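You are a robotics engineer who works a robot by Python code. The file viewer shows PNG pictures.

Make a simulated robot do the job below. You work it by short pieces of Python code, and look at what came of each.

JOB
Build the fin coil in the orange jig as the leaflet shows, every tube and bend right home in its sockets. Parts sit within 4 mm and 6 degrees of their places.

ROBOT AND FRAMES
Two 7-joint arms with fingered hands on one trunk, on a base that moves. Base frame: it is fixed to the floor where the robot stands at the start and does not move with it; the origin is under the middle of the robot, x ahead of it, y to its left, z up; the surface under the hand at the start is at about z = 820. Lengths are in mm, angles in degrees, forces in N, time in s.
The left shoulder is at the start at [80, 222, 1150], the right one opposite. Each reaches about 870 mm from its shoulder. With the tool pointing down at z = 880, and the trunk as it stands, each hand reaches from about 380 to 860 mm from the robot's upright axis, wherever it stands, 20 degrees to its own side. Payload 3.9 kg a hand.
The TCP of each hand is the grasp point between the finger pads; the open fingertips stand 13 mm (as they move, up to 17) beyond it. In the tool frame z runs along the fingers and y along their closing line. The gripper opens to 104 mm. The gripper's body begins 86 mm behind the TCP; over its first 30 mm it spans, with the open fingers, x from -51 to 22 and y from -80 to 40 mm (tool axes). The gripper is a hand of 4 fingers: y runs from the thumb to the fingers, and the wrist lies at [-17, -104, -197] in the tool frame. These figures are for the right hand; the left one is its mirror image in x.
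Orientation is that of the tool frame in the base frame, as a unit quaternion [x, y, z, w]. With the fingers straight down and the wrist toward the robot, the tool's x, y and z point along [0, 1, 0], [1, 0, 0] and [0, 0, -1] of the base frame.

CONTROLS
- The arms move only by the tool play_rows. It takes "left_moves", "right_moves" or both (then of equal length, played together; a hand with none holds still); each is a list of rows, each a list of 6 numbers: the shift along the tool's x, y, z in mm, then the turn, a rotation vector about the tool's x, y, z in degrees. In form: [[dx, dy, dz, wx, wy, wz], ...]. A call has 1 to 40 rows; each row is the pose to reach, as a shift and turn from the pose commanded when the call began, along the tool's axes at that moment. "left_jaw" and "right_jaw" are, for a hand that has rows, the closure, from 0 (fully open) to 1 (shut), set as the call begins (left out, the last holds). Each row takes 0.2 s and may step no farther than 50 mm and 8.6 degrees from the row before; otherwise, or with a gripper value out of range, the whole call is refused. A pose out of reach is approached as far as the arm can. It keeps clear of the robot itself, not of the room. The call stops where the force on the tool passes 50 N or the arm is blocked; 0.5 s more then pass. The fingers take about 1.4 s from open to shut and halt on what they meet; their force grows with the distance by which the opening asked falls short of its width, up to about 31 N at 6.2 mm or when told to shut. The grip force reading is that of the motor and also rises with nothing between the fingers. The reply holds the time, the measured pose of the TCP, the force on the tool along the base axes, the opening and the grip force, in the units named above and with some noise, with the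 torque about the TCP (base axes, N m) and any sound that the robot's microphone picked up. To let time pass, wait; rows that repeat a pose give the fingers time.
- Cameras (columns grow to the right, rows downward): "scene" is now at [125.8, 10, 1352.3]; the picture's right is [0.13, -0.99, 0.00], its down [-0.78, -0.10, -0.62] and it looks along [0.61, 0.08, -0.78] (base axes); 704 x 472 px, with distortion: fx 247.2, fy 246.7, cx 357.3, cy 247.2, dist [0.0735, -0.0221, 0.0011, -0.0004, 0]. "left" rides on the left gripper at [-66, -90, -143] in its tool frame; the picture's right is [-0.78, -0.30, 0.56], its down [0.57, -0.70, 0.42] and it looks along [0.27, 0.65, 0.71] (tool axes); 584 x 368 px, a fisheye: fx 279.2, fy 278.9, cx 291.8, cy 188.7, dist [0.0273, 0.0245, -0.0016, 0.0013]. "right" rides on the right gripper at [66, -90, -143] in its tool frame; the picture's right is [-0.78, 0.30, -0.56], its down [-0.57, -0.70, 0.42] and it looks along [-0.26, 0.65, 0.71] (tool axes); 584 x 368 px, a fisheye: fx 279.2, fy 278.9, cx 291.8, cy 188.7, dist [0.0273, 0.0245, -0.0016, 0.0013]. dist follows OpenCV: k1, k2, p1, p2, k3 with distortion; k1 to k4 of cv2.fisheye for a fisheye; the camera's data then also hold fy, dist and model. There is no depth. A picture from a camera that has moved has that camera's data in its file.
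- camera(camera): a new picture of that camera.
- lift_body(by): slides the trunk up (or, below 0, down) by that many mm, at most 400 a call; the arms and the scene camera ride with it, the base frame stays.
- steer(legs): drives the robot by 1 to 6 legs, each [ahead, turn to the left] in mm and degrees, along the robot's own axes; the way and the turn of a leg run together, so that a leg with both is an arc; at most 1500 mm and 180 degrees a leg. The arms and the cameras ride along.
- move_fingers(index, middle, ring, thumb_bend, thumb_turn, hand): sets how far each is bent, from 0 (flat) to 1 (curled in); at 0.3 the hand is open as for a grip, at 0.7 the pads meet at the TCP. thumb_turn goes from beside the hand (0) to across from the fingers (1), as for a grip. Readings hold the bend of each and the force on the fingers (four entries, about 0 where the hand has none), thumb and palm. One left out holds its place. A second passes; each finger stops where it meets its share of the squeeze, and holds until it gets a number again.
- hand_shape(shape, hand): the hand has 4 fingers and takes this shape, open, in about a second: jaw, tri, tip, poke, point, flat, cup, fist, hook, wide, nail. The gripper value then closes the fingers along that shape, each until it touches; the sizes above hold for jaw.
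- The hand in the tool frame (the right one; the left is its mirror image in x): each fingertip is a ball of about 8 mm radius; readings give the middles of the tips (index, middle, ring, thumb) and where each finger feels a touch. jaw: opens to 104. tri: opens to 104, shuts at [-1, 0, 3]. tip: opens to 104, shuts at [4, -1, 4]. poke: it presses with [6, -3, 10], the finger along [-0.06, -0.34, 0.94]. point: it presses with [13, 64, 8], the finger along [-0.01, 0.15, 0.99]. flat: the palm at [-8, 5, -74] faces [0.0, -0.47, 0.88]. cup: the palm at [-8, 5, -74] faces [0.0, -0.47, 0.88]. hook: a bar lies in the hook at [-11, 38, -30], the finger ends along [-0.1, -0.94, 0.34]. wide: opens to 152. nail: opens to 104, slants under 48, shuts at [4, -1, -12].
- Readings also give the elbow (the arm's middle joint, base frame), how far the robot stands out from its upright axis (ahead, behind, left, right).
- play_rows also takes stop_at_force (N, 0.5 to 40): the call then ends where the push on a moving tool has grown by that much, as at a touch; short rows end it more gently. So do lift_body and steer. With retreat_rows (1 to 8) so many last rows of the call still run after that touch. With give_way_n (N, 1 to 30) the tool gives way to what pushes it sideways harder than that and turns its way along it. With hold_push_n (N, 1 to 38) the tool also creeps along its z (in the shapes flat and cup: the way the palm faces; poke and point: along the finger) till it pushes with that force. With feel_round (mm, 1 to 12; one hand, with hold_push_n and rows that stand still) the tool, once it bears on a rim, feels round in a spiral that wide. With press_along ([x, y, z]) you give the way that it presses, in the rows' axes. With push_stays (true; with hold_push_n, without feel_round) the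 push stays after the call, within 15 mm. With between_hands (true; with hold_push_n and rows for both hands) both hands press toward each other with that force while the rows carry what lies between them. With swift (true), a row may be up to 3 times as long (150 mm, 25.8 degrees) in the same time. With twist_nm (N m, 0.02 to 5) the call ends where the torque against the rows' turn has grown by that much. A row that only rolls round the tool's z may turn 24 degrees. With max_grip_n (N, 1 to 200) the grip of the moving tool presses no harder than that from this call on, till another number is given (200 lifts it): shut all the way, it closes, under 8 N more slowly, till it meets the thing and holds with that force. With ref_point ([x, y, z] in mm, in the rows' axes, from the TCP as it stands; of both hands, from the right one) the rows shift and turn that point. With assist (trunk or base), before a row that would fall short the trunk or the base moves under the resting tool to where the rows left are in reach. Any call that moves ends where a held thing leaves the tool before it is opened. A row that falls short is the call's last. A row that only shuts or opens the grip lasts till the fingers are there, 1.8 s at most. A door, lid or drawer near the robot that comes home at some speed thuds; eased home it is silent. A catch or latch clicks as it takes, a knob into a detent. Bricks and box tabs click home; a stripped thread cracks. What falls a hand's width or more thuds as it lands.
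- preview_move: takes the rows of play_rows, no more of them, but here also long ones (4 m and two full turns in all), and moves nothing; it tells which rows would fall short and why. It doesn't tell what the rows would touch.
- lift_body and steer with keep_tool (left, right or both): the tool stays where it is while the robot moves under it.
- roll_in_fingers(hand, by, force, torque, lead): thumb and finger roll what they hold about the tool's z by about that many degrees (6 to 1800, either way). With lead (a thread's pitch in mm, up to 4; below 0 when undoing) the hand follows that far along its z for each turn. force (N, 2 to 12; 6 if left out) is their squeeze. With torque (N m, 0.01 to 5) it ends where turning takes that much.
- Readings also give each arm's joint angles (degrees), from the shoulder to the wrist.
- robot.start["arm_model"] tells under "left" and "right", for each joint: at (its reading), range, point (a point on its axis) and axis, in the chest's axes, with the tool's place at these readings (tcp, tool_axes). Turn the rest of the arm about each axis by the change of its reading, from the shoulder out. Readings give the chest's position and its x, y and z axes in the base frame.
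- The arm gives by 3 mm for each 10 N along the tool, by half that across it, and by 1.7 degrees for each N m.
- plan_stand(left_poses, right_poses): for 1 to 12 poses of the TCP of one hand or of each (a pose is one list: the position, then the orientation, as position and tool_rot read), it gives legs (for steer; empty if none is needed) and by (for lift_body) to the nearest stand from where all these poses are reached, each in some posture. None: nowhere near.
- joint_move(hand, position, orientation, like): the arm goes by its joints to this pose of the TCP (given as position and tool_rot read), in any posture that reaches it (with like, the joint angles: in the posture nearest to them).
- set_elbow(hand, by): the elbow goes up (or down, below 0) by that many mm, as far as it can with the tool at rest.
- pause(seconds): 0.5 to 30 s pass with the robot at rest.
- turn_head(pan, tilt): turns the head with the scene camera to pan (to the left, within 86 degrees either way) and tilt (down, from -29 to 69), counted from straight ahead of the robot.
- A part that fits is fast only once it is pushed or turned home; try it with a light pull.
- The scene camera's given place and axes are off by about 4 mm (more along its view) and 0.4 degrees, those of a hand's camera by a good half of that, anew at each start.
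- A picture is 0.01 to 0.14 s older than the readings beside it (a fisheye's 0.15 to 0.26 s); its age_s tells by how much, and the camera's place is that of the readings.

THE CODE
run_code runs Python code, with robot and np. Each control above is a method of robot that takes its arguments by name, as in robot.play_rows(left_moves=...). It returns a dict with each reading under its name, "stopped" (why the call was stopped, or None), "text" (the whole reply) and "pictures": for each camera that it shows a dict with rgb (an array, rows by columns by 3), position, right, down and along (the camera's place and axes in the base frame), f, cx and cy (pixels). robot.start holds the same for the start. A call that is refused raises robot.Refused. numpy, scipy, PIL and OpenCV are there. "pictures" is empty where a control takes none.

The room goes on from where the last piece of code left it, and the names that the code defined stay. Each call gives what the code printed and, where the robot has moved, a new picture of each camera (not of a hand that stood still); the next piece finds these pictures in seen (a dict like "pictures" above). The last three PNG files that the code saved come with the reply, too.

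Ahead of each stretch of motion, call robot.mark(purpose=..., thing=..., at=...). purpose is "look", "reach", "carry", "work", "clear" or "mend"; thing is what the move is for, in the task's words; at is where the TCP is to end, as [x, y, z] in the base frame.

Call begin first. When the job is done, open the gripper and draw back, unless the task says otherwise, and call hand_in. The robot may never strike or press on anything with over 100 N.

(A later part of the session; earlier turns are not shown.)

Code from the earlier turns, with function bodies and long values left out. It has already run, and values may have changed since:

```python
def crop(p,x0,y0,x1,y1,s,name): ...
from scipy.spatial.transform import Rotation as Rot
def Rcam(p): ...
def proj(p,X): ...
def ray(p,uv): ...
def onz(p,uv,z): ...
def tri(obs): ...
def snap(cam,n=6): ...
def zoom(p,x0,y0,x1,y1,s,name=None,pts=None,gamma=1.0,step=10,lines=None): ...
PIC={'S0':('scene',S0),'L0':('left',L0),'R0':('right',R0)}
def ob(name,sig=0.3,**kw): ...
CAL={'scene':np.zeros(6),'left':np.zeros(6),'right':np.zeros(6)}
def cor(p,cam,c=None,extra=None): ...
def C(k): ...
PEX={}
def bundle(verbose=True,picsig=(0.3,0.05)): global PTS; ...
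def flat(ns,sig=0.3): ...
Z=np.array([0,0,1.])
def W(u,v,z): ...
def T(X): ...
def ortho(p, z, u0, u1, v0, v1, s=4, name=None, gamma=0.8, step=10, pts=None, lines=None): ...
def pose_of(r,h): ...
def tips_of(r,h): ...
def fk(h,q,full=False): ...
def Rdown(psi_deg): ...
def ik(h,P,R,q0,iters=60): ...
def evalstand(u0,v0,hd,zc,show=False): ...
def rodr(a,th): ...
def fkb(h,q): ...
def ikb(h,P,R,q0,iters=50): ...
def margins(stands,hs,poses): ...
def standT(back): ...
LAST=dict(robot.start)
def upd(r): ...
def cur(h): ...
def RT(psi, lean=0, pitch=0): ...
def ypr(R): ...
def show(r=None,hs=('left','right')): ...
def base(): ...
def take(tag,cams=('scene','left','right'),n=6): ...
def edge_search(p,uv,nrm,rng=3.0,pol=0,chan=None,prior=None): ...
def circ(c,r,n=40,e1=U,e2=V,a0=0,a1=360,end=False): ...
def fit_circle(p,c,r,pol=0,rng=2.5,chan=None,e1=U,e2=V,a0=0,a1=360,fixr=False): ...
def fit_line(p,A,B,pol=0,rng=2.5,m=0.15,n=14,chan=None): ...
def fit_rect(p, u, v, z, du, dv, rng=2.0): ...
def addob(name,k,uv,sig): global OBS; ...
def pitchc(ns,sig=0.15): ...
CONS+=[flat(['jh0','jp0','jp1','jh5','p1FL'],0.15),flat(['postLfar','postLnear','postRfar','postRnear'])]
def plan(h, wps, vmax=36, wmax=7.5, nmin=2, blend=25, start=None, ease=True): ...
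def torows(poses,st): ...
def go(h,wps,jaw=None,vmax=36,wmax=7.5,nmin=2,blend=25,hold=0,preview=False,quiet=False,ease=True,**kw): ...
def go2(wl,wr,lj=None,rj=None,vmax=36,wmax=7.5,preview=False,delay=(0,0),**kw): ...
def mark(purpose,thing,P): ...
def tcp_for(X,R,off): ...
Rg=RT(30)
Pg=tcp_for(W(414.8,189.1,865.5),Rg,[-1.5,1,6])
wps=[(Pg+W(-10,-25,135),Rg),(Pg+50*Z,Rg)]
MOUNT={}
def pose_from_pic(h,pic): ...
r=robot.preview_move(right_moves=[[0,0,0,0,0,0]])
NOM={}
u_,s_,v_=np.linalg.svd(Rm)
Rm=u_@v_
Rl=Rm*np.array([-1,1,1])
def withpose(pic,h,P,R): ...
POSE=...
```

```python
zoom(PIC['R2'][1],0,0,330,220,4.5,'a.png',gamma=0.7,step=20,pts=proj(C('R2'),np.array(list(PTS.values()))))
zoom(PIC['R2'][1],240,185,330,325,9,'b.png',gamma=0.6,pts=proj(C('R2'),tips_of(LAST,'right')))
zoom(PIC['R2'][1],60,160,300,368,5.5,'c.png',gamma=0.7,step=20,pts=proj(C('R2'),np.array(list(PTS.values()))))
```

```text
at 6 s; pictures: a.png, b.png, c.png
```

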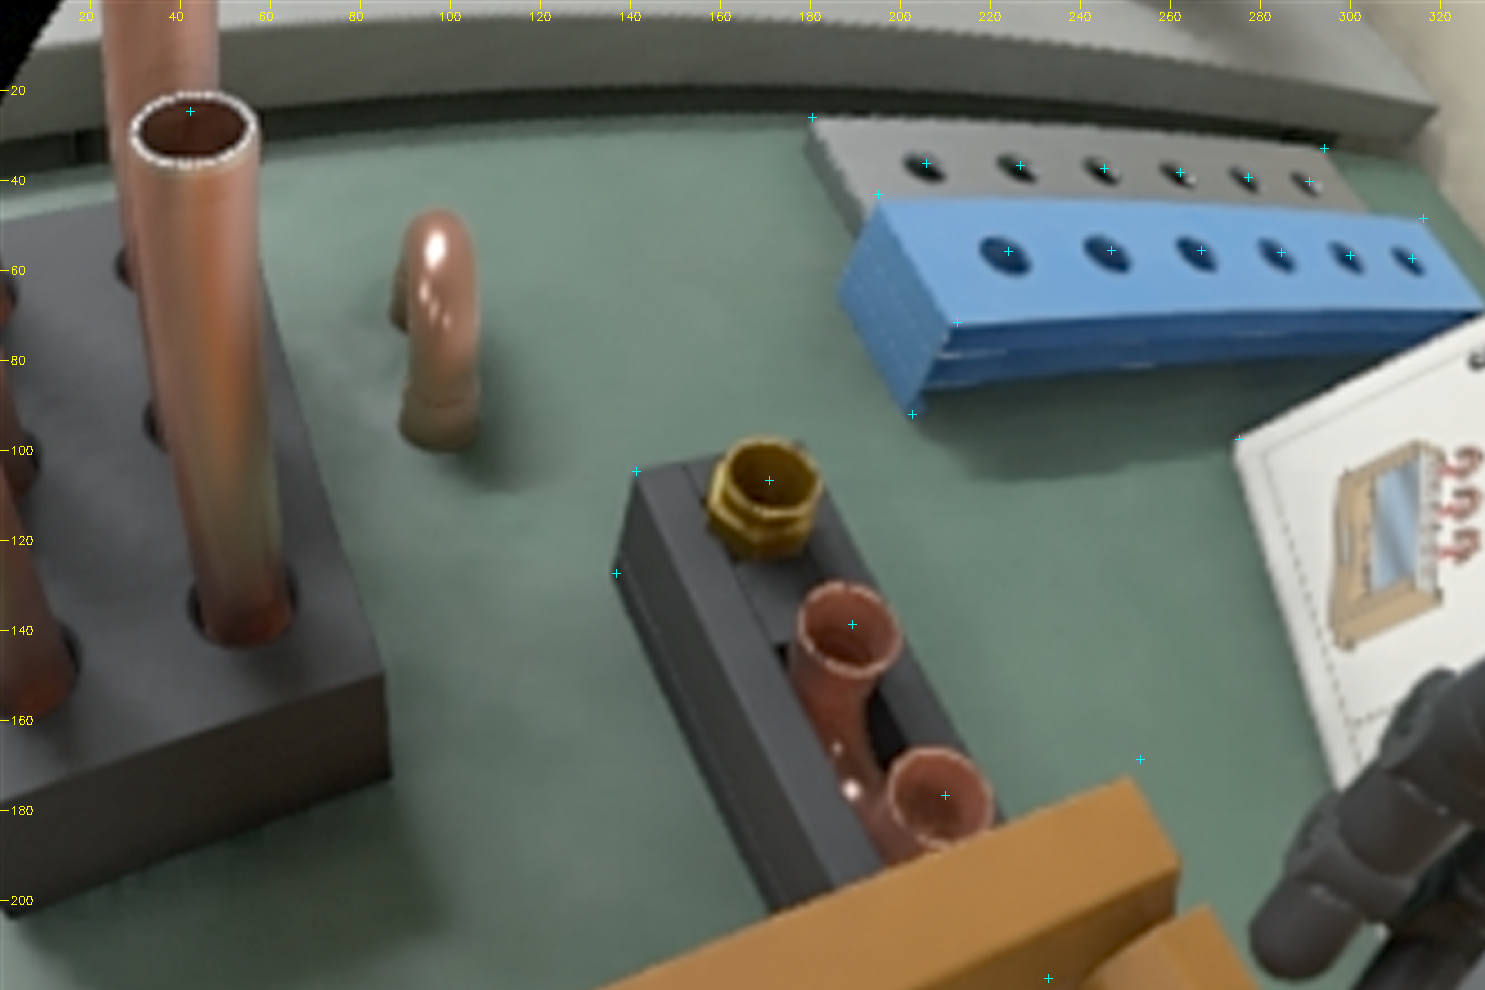

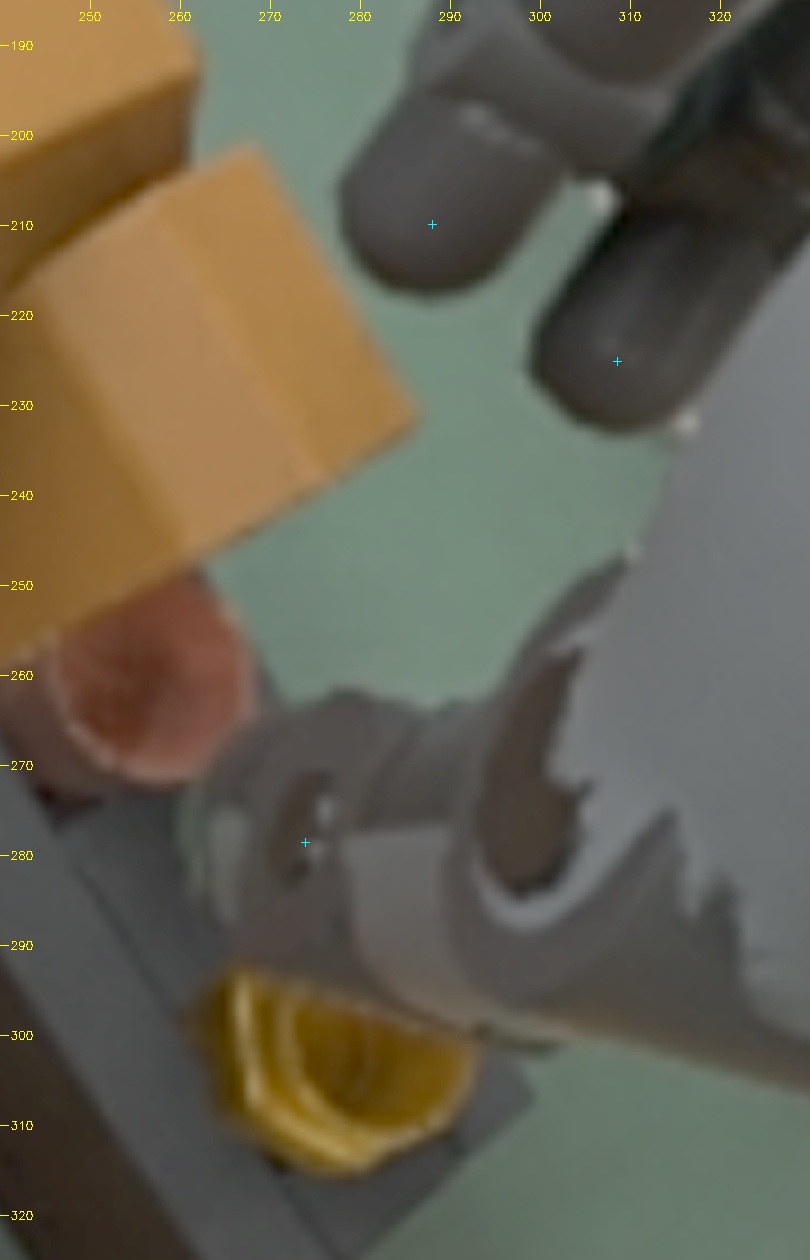

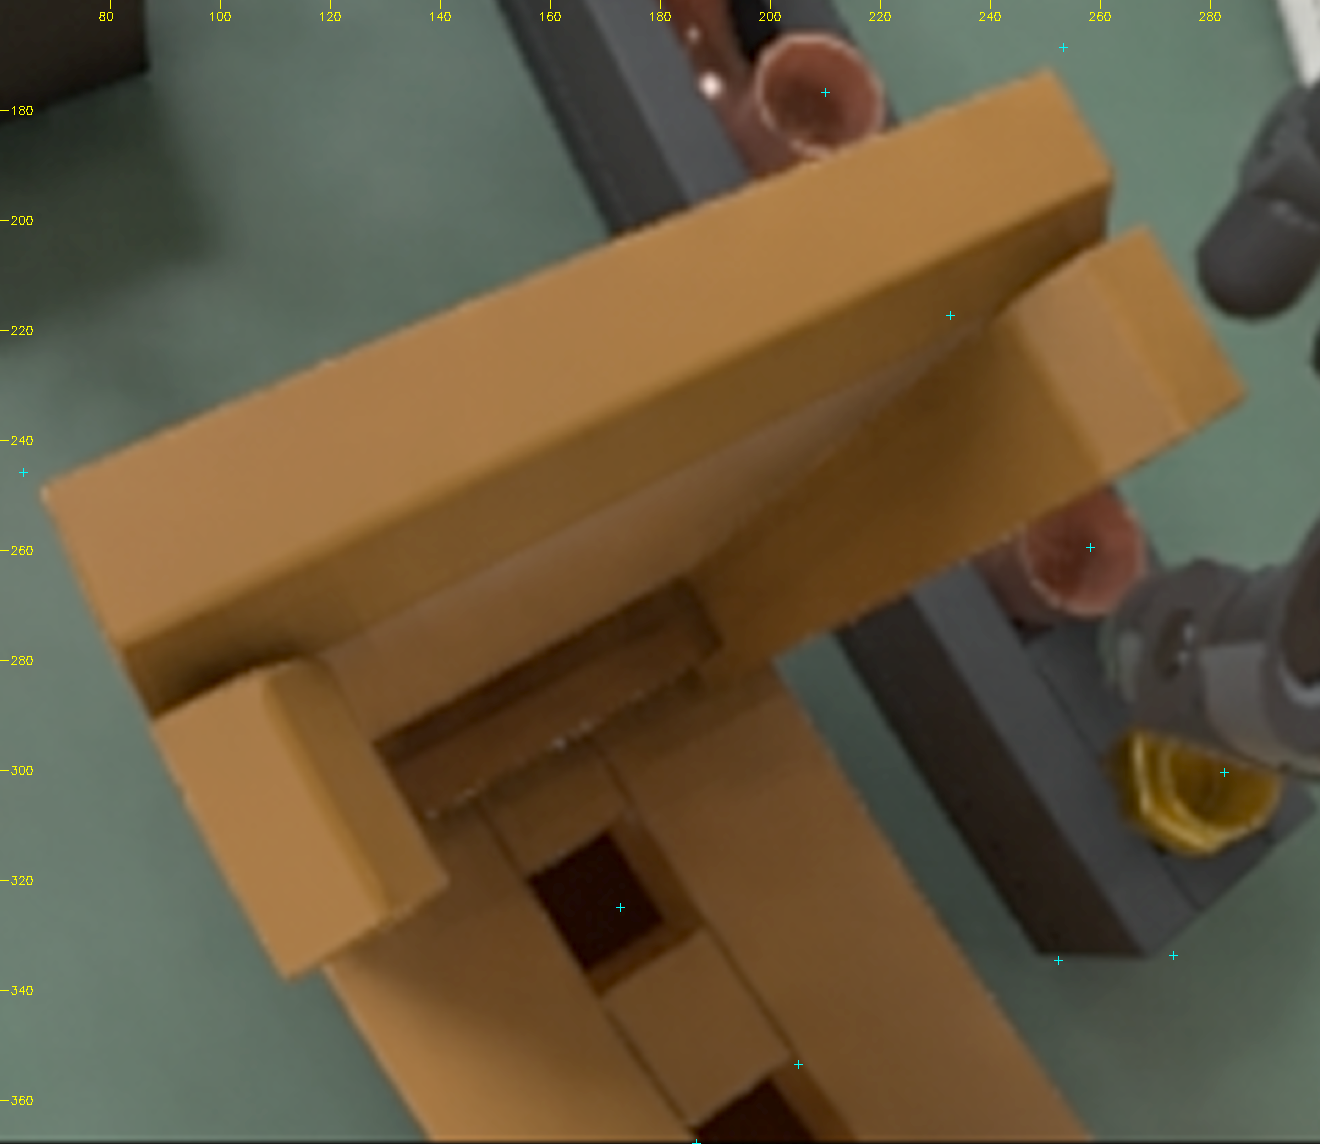

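```python
for s in 'gb':
    for i in range(6 if s=='b' else 3):
        o=fit_circle(C('R2'),PTS[f'{s}{i}']+W(0,-1.5,0),7.7,1); addob(f'{s}{i}','R2',o[0],0.25)
for nm,uv,sg in [('t02',(43.3,28.8),.4),('stubL',(171.5,106),.4),('b1a',(188.7,139.5),.3),('b1b',(208.9,177.3),.3),('b2b',(257,260),.4),('stubR',(282,301),.6),
  ('postLfar',(250.7,172.2),.4),('postLnear',(67.3,248.7),.4),('rkNL',(141.3,104),.5),('rkNLb',(136.5,126),.7),('rkNR',(268.8,334),.5),('rkNRb',(249,333.3),.5),('rkFR',(299.5,307),.5),
  ('p1FL',(203.8,351.8),.4),('p1NL',(185.5,365),.5),('bNR',(211.3,72),.5),('bNL',(195,44.5),.5),('bNRb',(202,92),.6),('gNL',(180.3,26),.5),('leafBL',(274.5,98),.7)]: addob(nm,'R2',uv,sg)
uv,x,e=fit_rect(C('R2'),333.3,181.2,857.5,17.2,17,3); print(uv,x,e); addob('jh0','R2',uv,0.25)
CONS+=[lambda P:[(np.linalg.norm(P['b0']-P['b5'])-190)/0.3,(np.linalg.norm(P['g0']-P['g5'])-190)/0.4,(np.linalg.norm(P['jh0']-P['jh5'])-190)/0.3,(np.linalg.norm(P['jp0']-P['jp1'])-76)/0.2]]
bundle(picsig=(0.8,0.07))
for n,x in PTS.items(): print(n,T(x),end=' | ')
print(proj(C('R2'),tips_of(LAST,'right')))
```

```text
[172.31 324.17] [334.03 181.59  17.22  17.19] 0.06985934266482274
cost 73.98944026732957 n 518
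scene [-0.08  3.61  3.31 -0.15  0.14  0.07]
left [-0.19 -1.06 -0.59 -0.22 -0.05 -0.1 ]
right [-0.28 -0.63 -0.49 -0.16  0.11 -0.  ]
L0 rms 0.21 ex [-0.15 -0.71 -0.05 -0.01 -0.05 -0.04] []
L1 rms 0.2 ex [ 0.1   0.38 -0.02 -0.02  0.04  0.02] [('leafBL', array([ 0.2, -0.9]))]
R0 rms 0.19 ex [ 0.12 -0.68  0.54  0.02  0.03  0.  ] []
R1 rms 0.22 ex [-0.24  0.89 -0.11  0.01 -0.03  0.02] [('postLnear', array([0.7, 0.8]))]
R2 rms 0.27 ex [ 0.04 -0.33 -0.49 -0.05  0.02 -0.02] []
S0 rms 0.27 ex [ 0.    0.06  0.1  -0.   -0.   -0.02] [('rkNR', array([-0.2,  0.9]))]
S1 rms 0.07 ex [-0.01  0.24  0.03 -0.    0.01  0.02] []
b0 [523.07 416.93 854.24] | b1 [561.16 416.81 854.22] | b1a [414.28 303.04 871.19] | b1b [414.16 264.84 871.16] | b2 [599.13 416.61 854.26] | b2a [413.9  227.   871.15] | b2b [413.6  188.19 871.26] | b3 [637.16 416.55 854.25] | b4 [675.16 416.44 854.21] | b5 [713.16 416.3  854.28] | bFL [744.26 440.92 854.32] | bNL [492.53 442.13 854.22] | bNR [492.3  391.54 854.3 ] | bNRb [493.82 391.93 818.26] | g0 [539.58 485.74 829.81] | g1 [577.36 485.79 829.96] | g2 [615.67 486.27 829.65] | g3 [653.6  486.3  829.87] | g4 [691.65 486.3  829.9 ] | g5 [729.51 486.81 829.89] | gFL [760.97 512.22 829.89] | gNL [508.1  510.45 829.96] | jh0 [334.62 181.13 856.47] | jh5 [333.85  -8.73 856.46] | jp0 [334.11 124.05 856.51] | jp1 [333.82  48.06 856.47] | leafBL [598.77 361.32 823.91] | leafBR [449.48 -33.16 823.87] | p1FL [342.5  151.96 856.43] | p1FR [342.3   96.24 856.36] | p1NL [325.97 151.68 856.23] | p1NR [325.58  96.06 856.35] | postLfar [370.71 226.26 976.41] | postLnear [298.81 226.16 976.67] | postRfar [369.54 -54.71 976.57] | postRnear [297.22 -54.32 976.55] | rkFR [432.4  131.26 857.02] | rkNL [395.7  361.83 854.58] | rkNLb [394.99 359.68 822.79] | rkNR [394.5  131.15 855.69] | rkNRb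 [394.19 131.4  819.21] | stubL [414.2  340.9  870.09] | stubR [413.5  149.71 870.  ] | t00 [312.12 440.75 954.96] | t01 [312.95 395.82 955.06] | t02 [313.32 350.81 955.02] | t10 [273.21 440.9  953.11] | t11 [273.01 395.21 955.11] | t12 [273.43 350.01 955.11] | [[286.72 210.21]
 [307.27 225.35]
 [382.11 252.23]
 [272.55 278.64]]
at 6 s; pictures: none, as the robot has not moved
```

```python
def setpose(h,P,R):
    LAST[h+'_position']=list(P); LAST[h+'_tool_rot']=list(Rot.from_matrix(R).as_quat())
def hand_from(k):
    h,p=PIC[k]; q=C(k); q0=cor(p,h); P,R=p['tcp']
    dR=Rcam(q).T@Rcam(q0); return q['position']+dR@(P-q0['position']),dR@R
P_,R_=hand_from('R2'); print(T(P_),ypr(R_)); setpose('right',P_,R_)
Pg=tcp_for(W(413.6,188.3,866.2),Rg,[-1.2,0.7,3.7]); print(T(Pg))
mark('reach','first lower bend',Pg)
go('right',[(Pg+9*Z,Rg)],vmax=22)
go('right',[(Pg,Rg)],vmax=4,stop_at_force=4)
```

```text
[412.51 188.79 918.91] [29.96  0.07  0.27]
[412.39 188.99 869.9 ]
t 7.2 stopped None
right T [412.4 188.9 881.3] ypr [30.   0.  -0.3] F(T) [ 0.5 -0.4  0. ] M [-0.01 -0.01 -0.02] w 32.6 grip 0.1 tri
   tips [[8.8, 24.2, 3.3], [-10.8, 24.3, 4.2], [-29.6, -6.6, -53.7], [0.4, -25.6, 3.5]] ff [0.0, 0.1, 0.1, 0.0, 0.0, 0.0] bend [0.58, 0.57, 0.95, 0.59, 1.0]
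   q [67.1, 28.8, -57.9, 80.8, -136.4, 70.2, -131.4] elbow [ 269. -215. 1077.]
    ["right joints allow a turn about the tool's z of: [90.0, -30.0]"]
t 8.4 stopped None
right T [412.4 190.2 870.3] ypr [30.   0.2 -0. ] F(T) [ 0.4 -0.2  0.9] M [ 0.03 -0.   -0.02] w 32.7 grip 0.0 tri
   tips [[8.8, 24.2, 3.3], [-10.8, 24.3, 4.2], [-29.6, -6.6, -53.7], [0.4, -25.6, 3.5]] ff [1.4, 0.0, 0.0, 0.0, 0.0, 0.1] bend [0.58, 0.57, 0.95, 0.59, 1.0]
   q [66.6, 28.2, -58.5, 79.7, -136.5, 69.3, -131.5] elbow [ 267. -215. 1074.]
    ['right_touch: [[13.0, 25.2, 13.0], -, -, -]', "right joints allow a turn about the tool's z of: [90.0, -30.0]"]
at 8 s; pictures: scene, right
```

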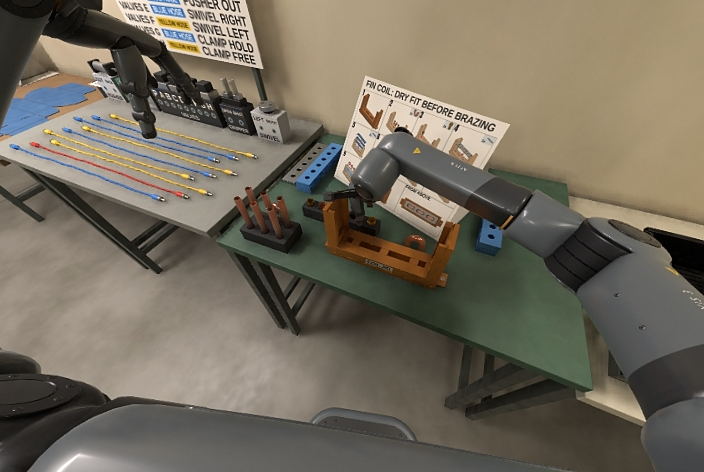

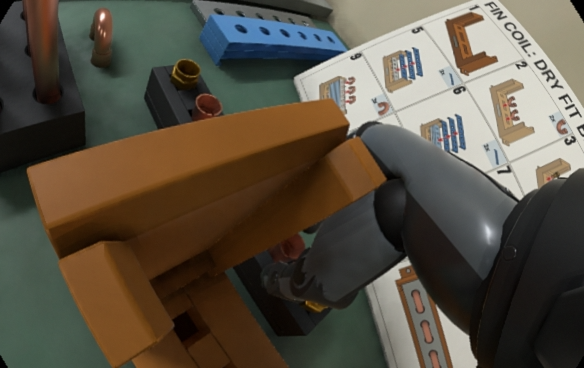

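```python
r=upd(robot.play_rows(right_moves=[[0,0,-0.7,0,0,0]]*2,right_jaw=1.0,max_grip_n=16)); show(r,('right',))
```

```text
t 9.5 stopped None
right T [412.7 190.3 870.8] ypr [30.   0.2 -0. ] F(T) [1.8 0.8 3.5] M [ 0.05 -0.08 -0.04] w 21.5 grip 0.2 tri
   tips [[8.7, 17.1, 3.8], [-11.5, 20.0, 4.2], [-29.6, -6.6, -53.7], [0.1, -19.8, 3.1]] ff [2.8, 0.1, 0.0, 0.0, 0.1, 0.0] bend [0.63, 0.61, 0.95, 0.61, 1.0]
   q [66.7, 28.2, -58.5, 79.8, -136.5, 69.3, -131.5] elbow [ 267. -215. 1074.]
    ['right_touch: [[13.1, 17.6, 12.9], -, -, -]', "right joints allow a turn about the tool's z of: [90.0, -30.0]"]
at 10 s; pictures: scene, right
```

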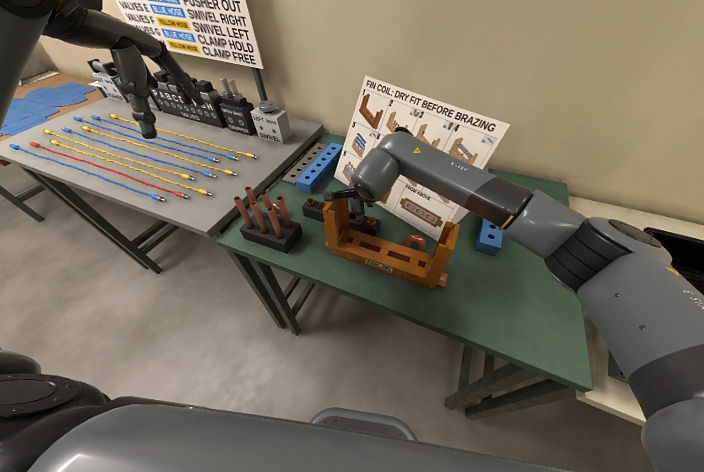

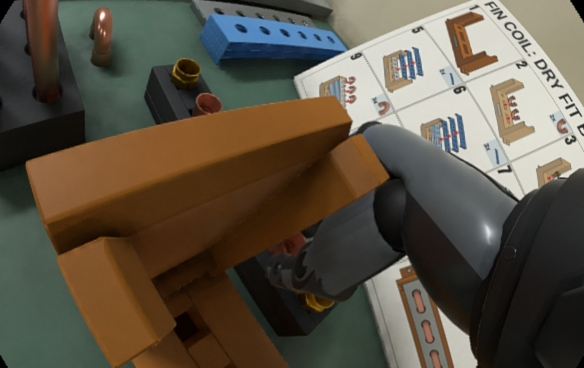

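```python
r=upd(robot.play_rows(right_moves=[[0,0,-0.8,0,0,0]]*3)); show(r,('right',))
```

```text
t 10.6 stopped None
right T [410.5 189.6 870.6] ypr [30.   0.2  0.1] F(T) [-1.5  2.4  0. ] M [-0.   -0.02 -0.04] w 14.8 grip 15.3 tri
   tips [[6.2, 7.4, 2.5], [-11.2, 15.6, 3.1], [-30.1, -7.2, -58.0], [1.3, -13.1, 2.2]] ff [5.3, 3.6, 0.0, 0.0, 6.6, 0.0] bend [0.71, 0.65, 0.98, 0.64, 1.0]
   q [66.7, 28.2, -58.5, 79.9, -136.5, 69.5, -131.3] elbow [ 267. -215. 1074.]
    ['left_mean force: [-0.01, 0.1, 0.2]', 'right_mean force: [0.21, 1.19, 0.55]', 'right_touch: [[3.2, 4.1, 2.9], [-8.3, 11.3, 2.3], -, [-2.6, -6.8, 1.7]]', "right joints allow a turn about the tool's z of: [90.0, -30.0]"]
at 11 s; pictures: scene, right
```

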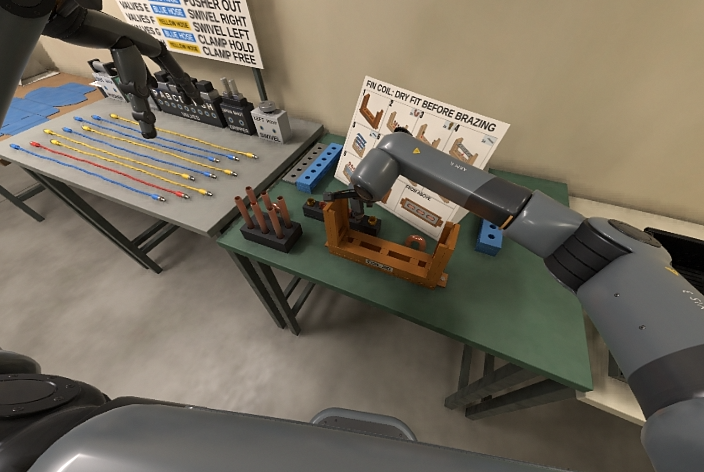

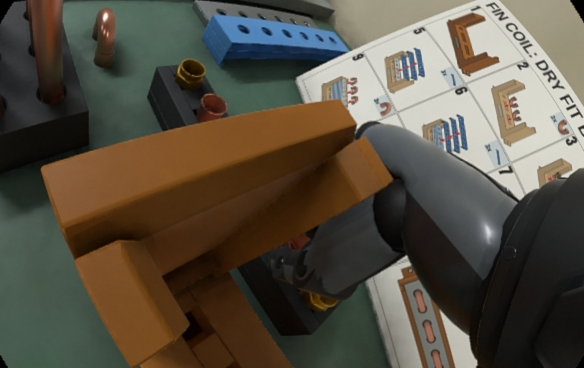

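```python
def take(tag,cams=('scene','left','right'),n=6):
    for c in cams:
        p=snap(c,n)
        if c!='scene':
            P_,R_=cur(c); q=withpose(p,c,P_,R_)
            d=q['position_raw']-q['position']
            p=withpose(p,c,P_+0.4*d,R_) if np.linalg.norm(d)<5 else q
            if np.linalg.norm(d)>=3.5: print('pose differs',c,T(d))
        PIC[c[0].upper()+str(tag)]=(c,p)
take(3)
zoom(PIC['R3'][1],230,200,350,340,8,'a.png',gamma=0.5,pts=proj(C('R3'),np.vstack([tips_of(LAST,'right')[[0,1,3]],PTS['b2b'],PTS['stubR']])))
zoom(PIC['R3'][1],0,0,400,368,3,'b.png',gamma=0.7,step=20,pts=proj(C('R3'),np.array(list(PTS.values()))))
zoom(PIC['L3'][1],460,90,560,190,10,'c.png',gamma=0.6,pts=proj(C('L3'),np.vstack([tips_of(LAST,'right')[[0,1,3]],PTS['b2b'],PTS['b2a'],PTS['stubR']])))
```

```text
at 11 s; pictures: a.png, b.png, c.png
```

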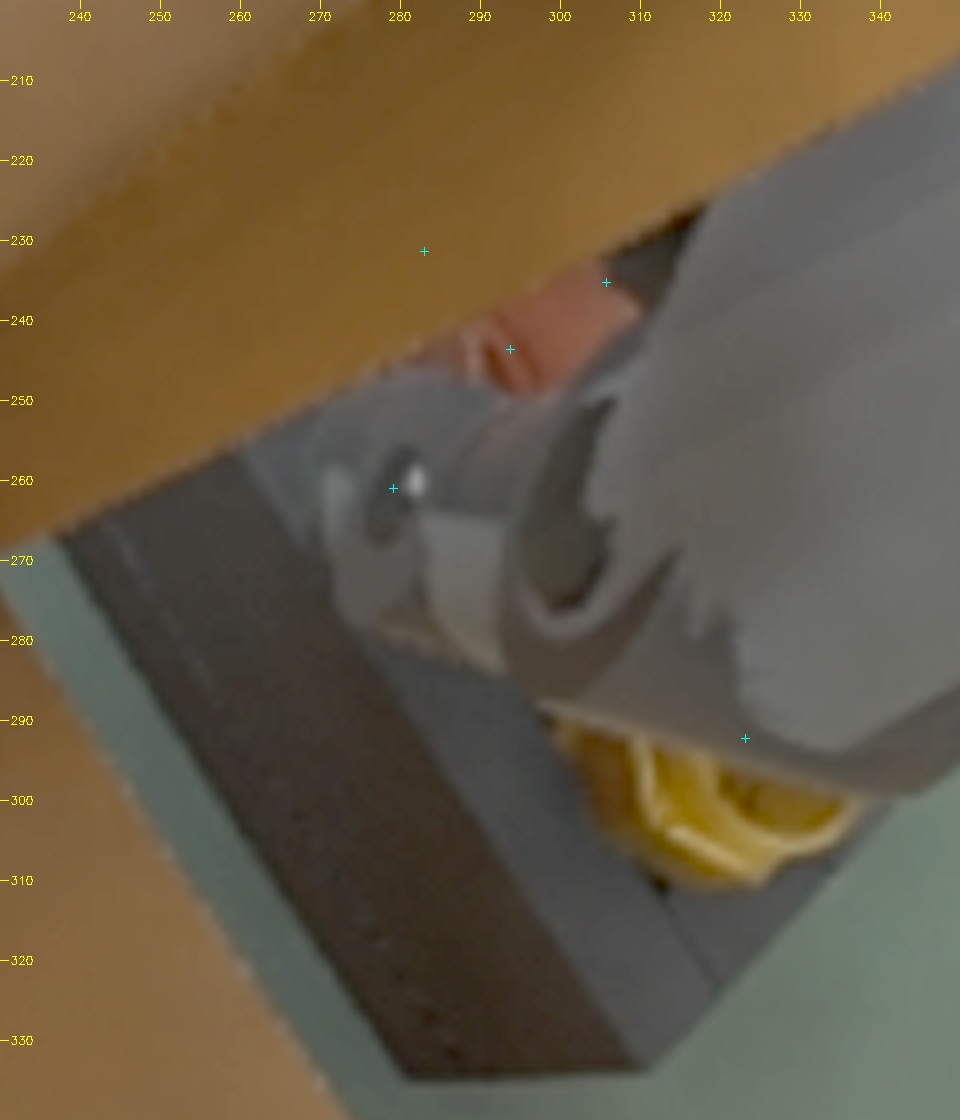

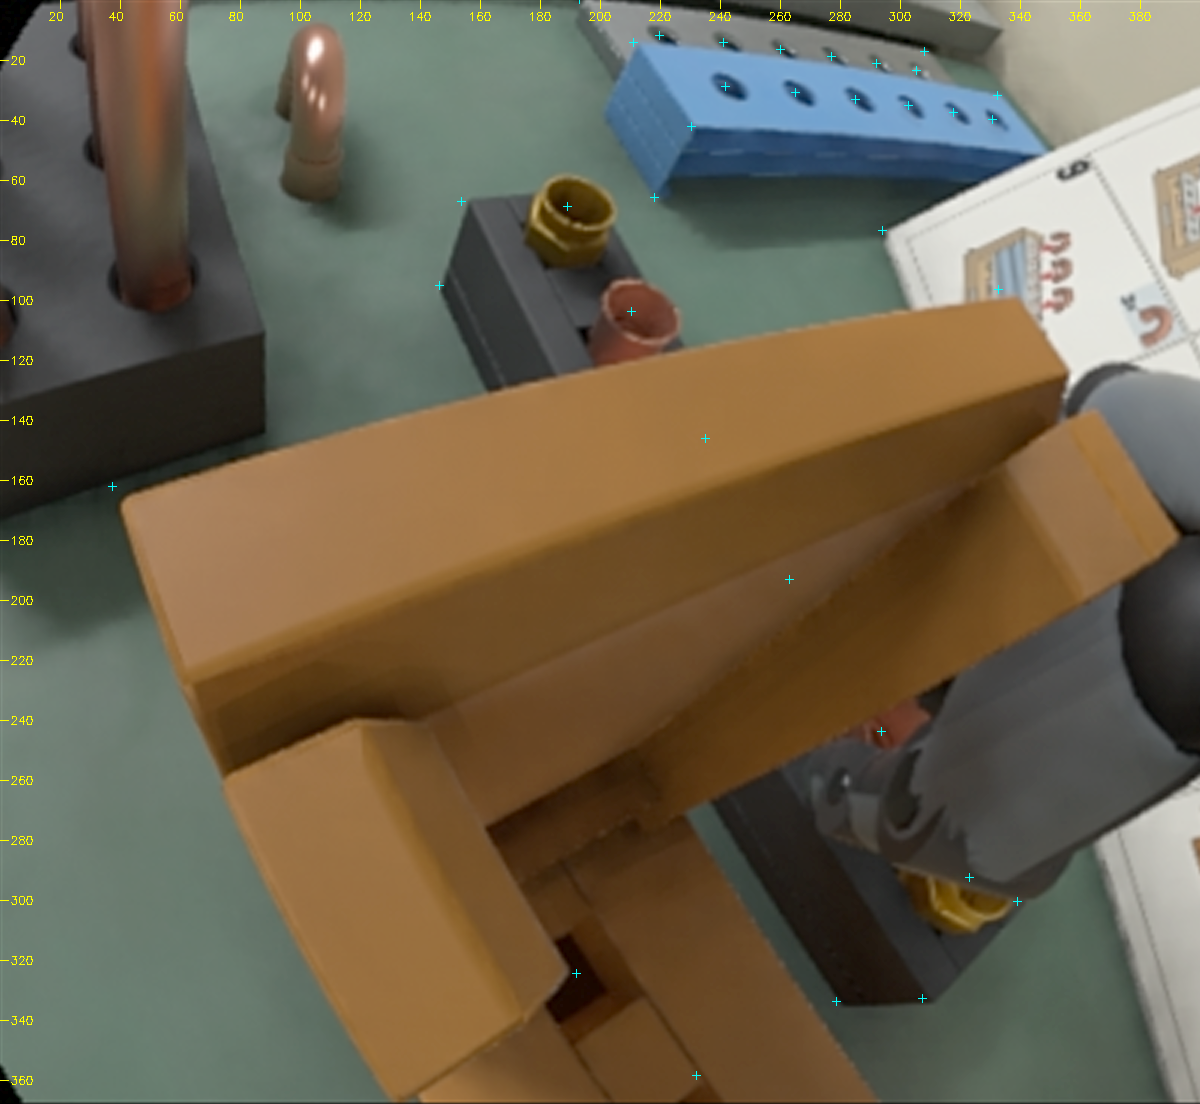

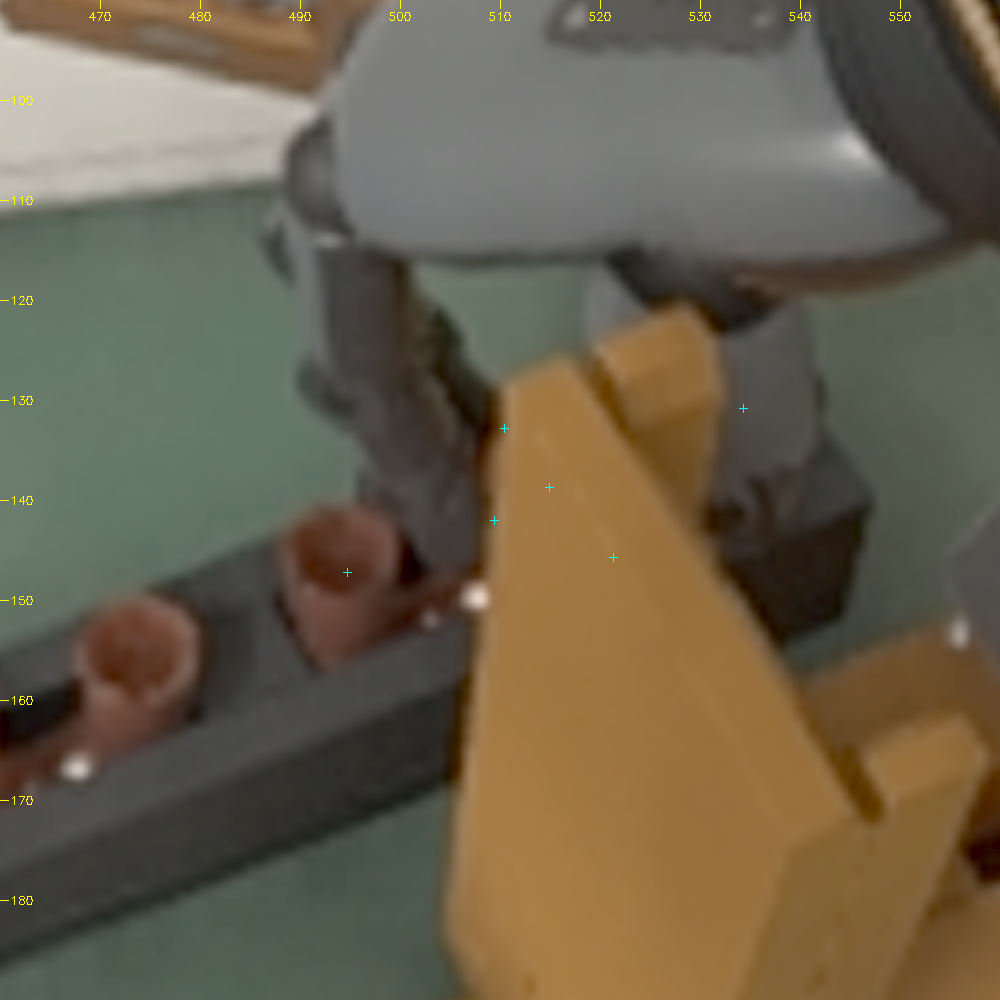

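```python
P_,R_=cur('right')
tgt=tcp_for(W(334.1,105.1,871.2+50),Rg,[-6,1,-1]); print(T(tgt))
mark('carry','first lower bend',tgt-50*Z)
go('right',[(P_+W(1.2,-0.5,36),Rg)],vmax=10,stop_at_force=12)
```

```text
[330.23 109.8  920.2 ]
t 12.4 stopped None
right T [413.7 190.3 906.6] ypr [30.   0.2  0.1] F(T) [-0.1 -0.3 -0.8] M [0.01 0.01 0.04] w 8.0 grip 10.9 tri
   tips [[6.5, -1.5, 1.9], [-10.7, 16.4, 3.9], [-30.4, -3.9, -64.2], [0.2, -11.5, 1.7]] ff [4.2, 8.6, 0.0, 0.1, 7.7, 0.1] bend [0.72, 0.64, 1.0, 0.66, 1.0]
   q [69.0, 29.2, -56.0, 81.1, -134.2, 72.9, -132.6] elbow [ 271. -217. 1085.]
    ['right_touch: [[2.0, 0.6, -0.1], [-8.6, 12.2, 2.8], -, [-2.1, -6.5, 1.5]]', "right joints allow a turn about the tool's z of: [90.0, -30.0]"]
at 12 s; pictures: scene, right
```

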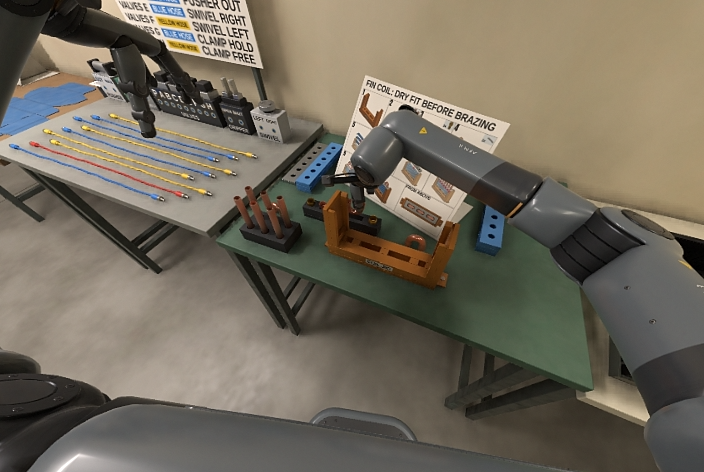

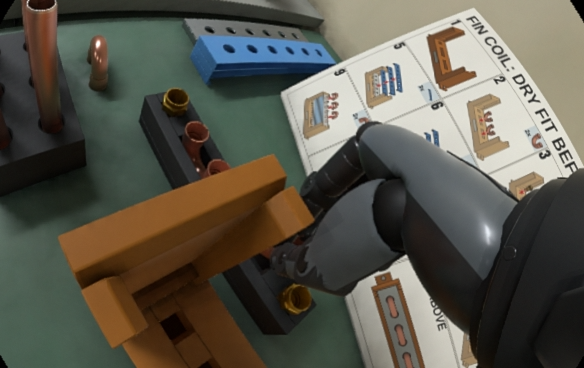

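```python
take(4)
tp=tips_of(LAST,'right')[[0,1,3]]
zoom(PIC['R4'][1],230,180,350,340,7,'a.png',gamma=0.5,pts=proj(C('R4'),tp))
zoom(PIC['S4'][1],320,170,390,240,14,'b.png',gamma=0.6,pts=proj(C('S4'),tp))
zoom(PIC['L4'][1],460,80,560,180,10,'c.png',gamma=0.6,pts=proj(C('L4'),tp))
```

```text
at 12 s; pictures: a.png, b.png, c.png
```

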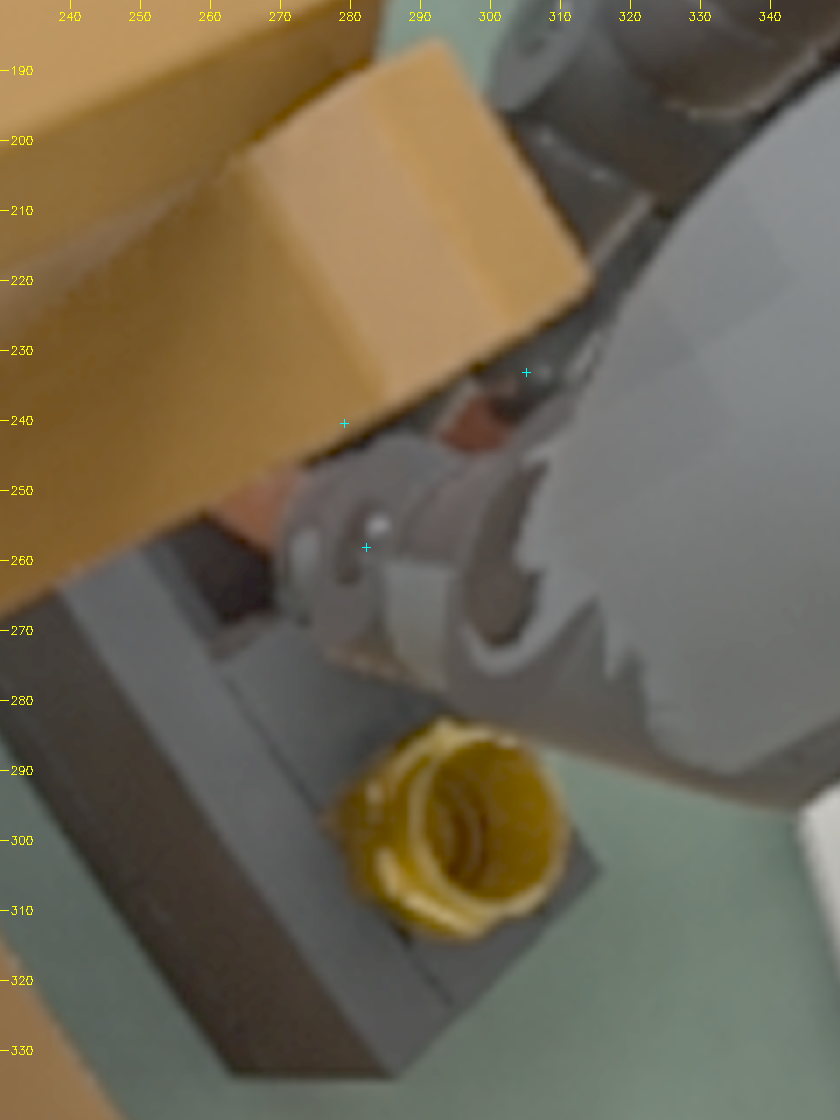

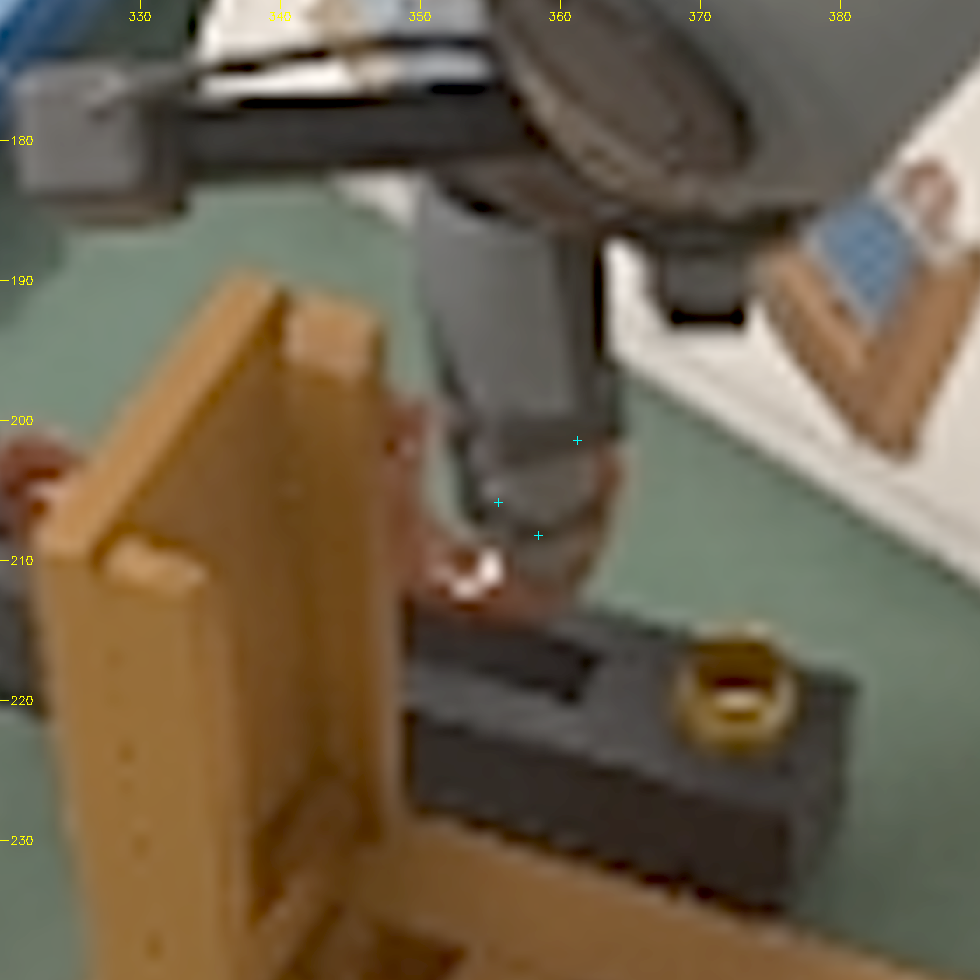

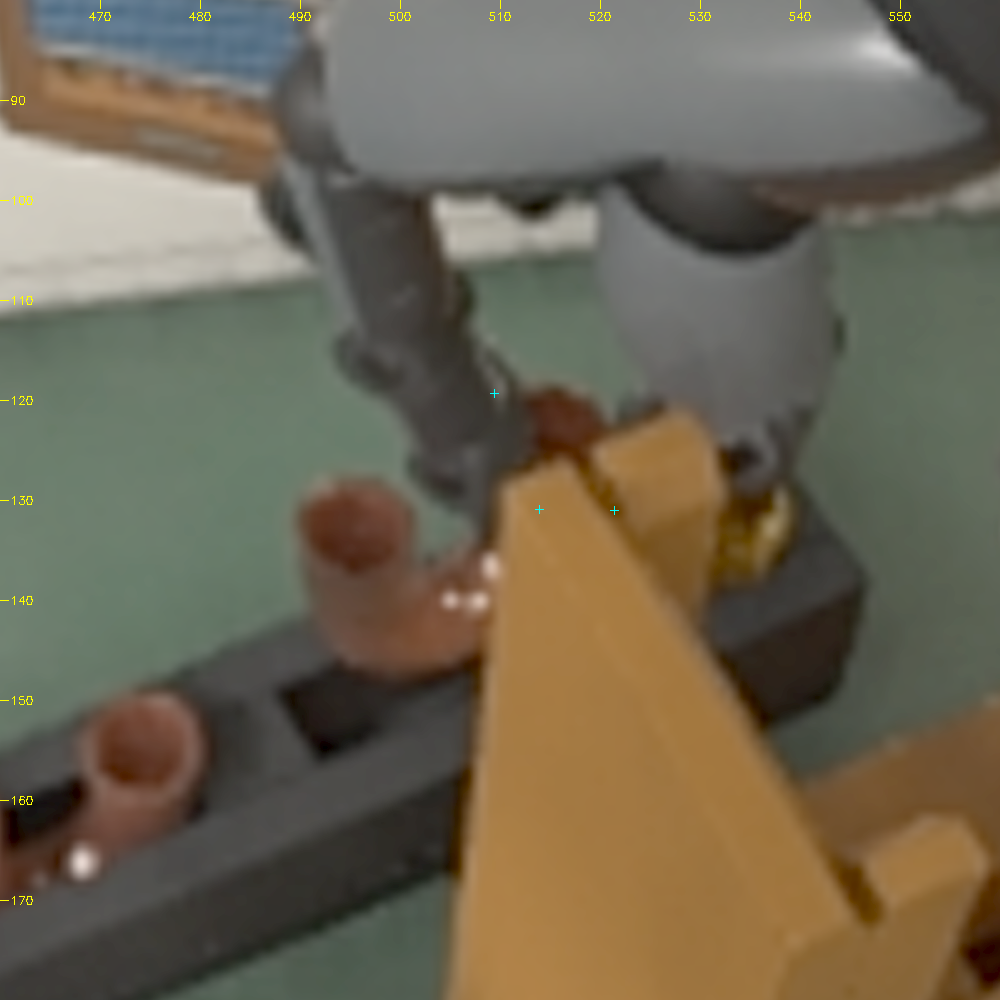

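```python
P_,R_=cur('right')
tgt=tcp_for(W(334.1,105.1,871.2+44),Rg,[-7.3,2,-2]); print(T(tgt))
go('right',[(P_+W(0,-8,26),Rg),(P_+W(-8,-62,30),Rg),(tgt+12*Z,Rg),(tgt,Rg)],vmax=22,blend=12)
take(5)
tp=tips_of(LAST,'right')[[0,1,3]]
zoom(PIC['R5'][1],170,150,350,340,6,'a.png',gamma=0.6,pts=proj(C('R5'),tp))
zoom(PIC['S5'][1],335,195,415,275,12,'b.png',gamma=0.6,pts=proj(C('S5'),tp))
zoom(PIC['L5'][1],500,90,584,190,10,'c.png',gamma=0.6,pts=proj(C('L5'),tp))
```

```text
[328.72 110.42 913.2 ]
t 14.8 stopped None
right T [329.9 110.1 913. ] ypr [30.  -0.4 -0.2] F(T) [-0.6  0.2 -0.2] M [-0.   -0.02 -0.04] w 8.3 grip 11.3 tri
   tips [[6.5, -1.5, 1.9], [-11.8, 16.0, 3.1], [-30.4, -3.9, -64.2], [0.2, -11.5, 1.7]] ff [4.2, 8.6, 0.1, 0.1, 7.5, 0.0] bend [0.73, 0.64, 1.0, 0.66, 1.0]
   q [62.4, 44.6, -55.5, 110.8, -134.0, 81.0, -121.5] elbow [ 265. -303. 1084.]
    ['right_touch: [[1.8, -0.3, -0.1], [-8.7, 11.2, 3.3], -, [-1.3, -6.3, 1.8]]', "right joints allow a turn about the tool's z of: [310.0, -40.0]"]
at 15 s; pictures: scene, right, a.png, b.png, c.png
```

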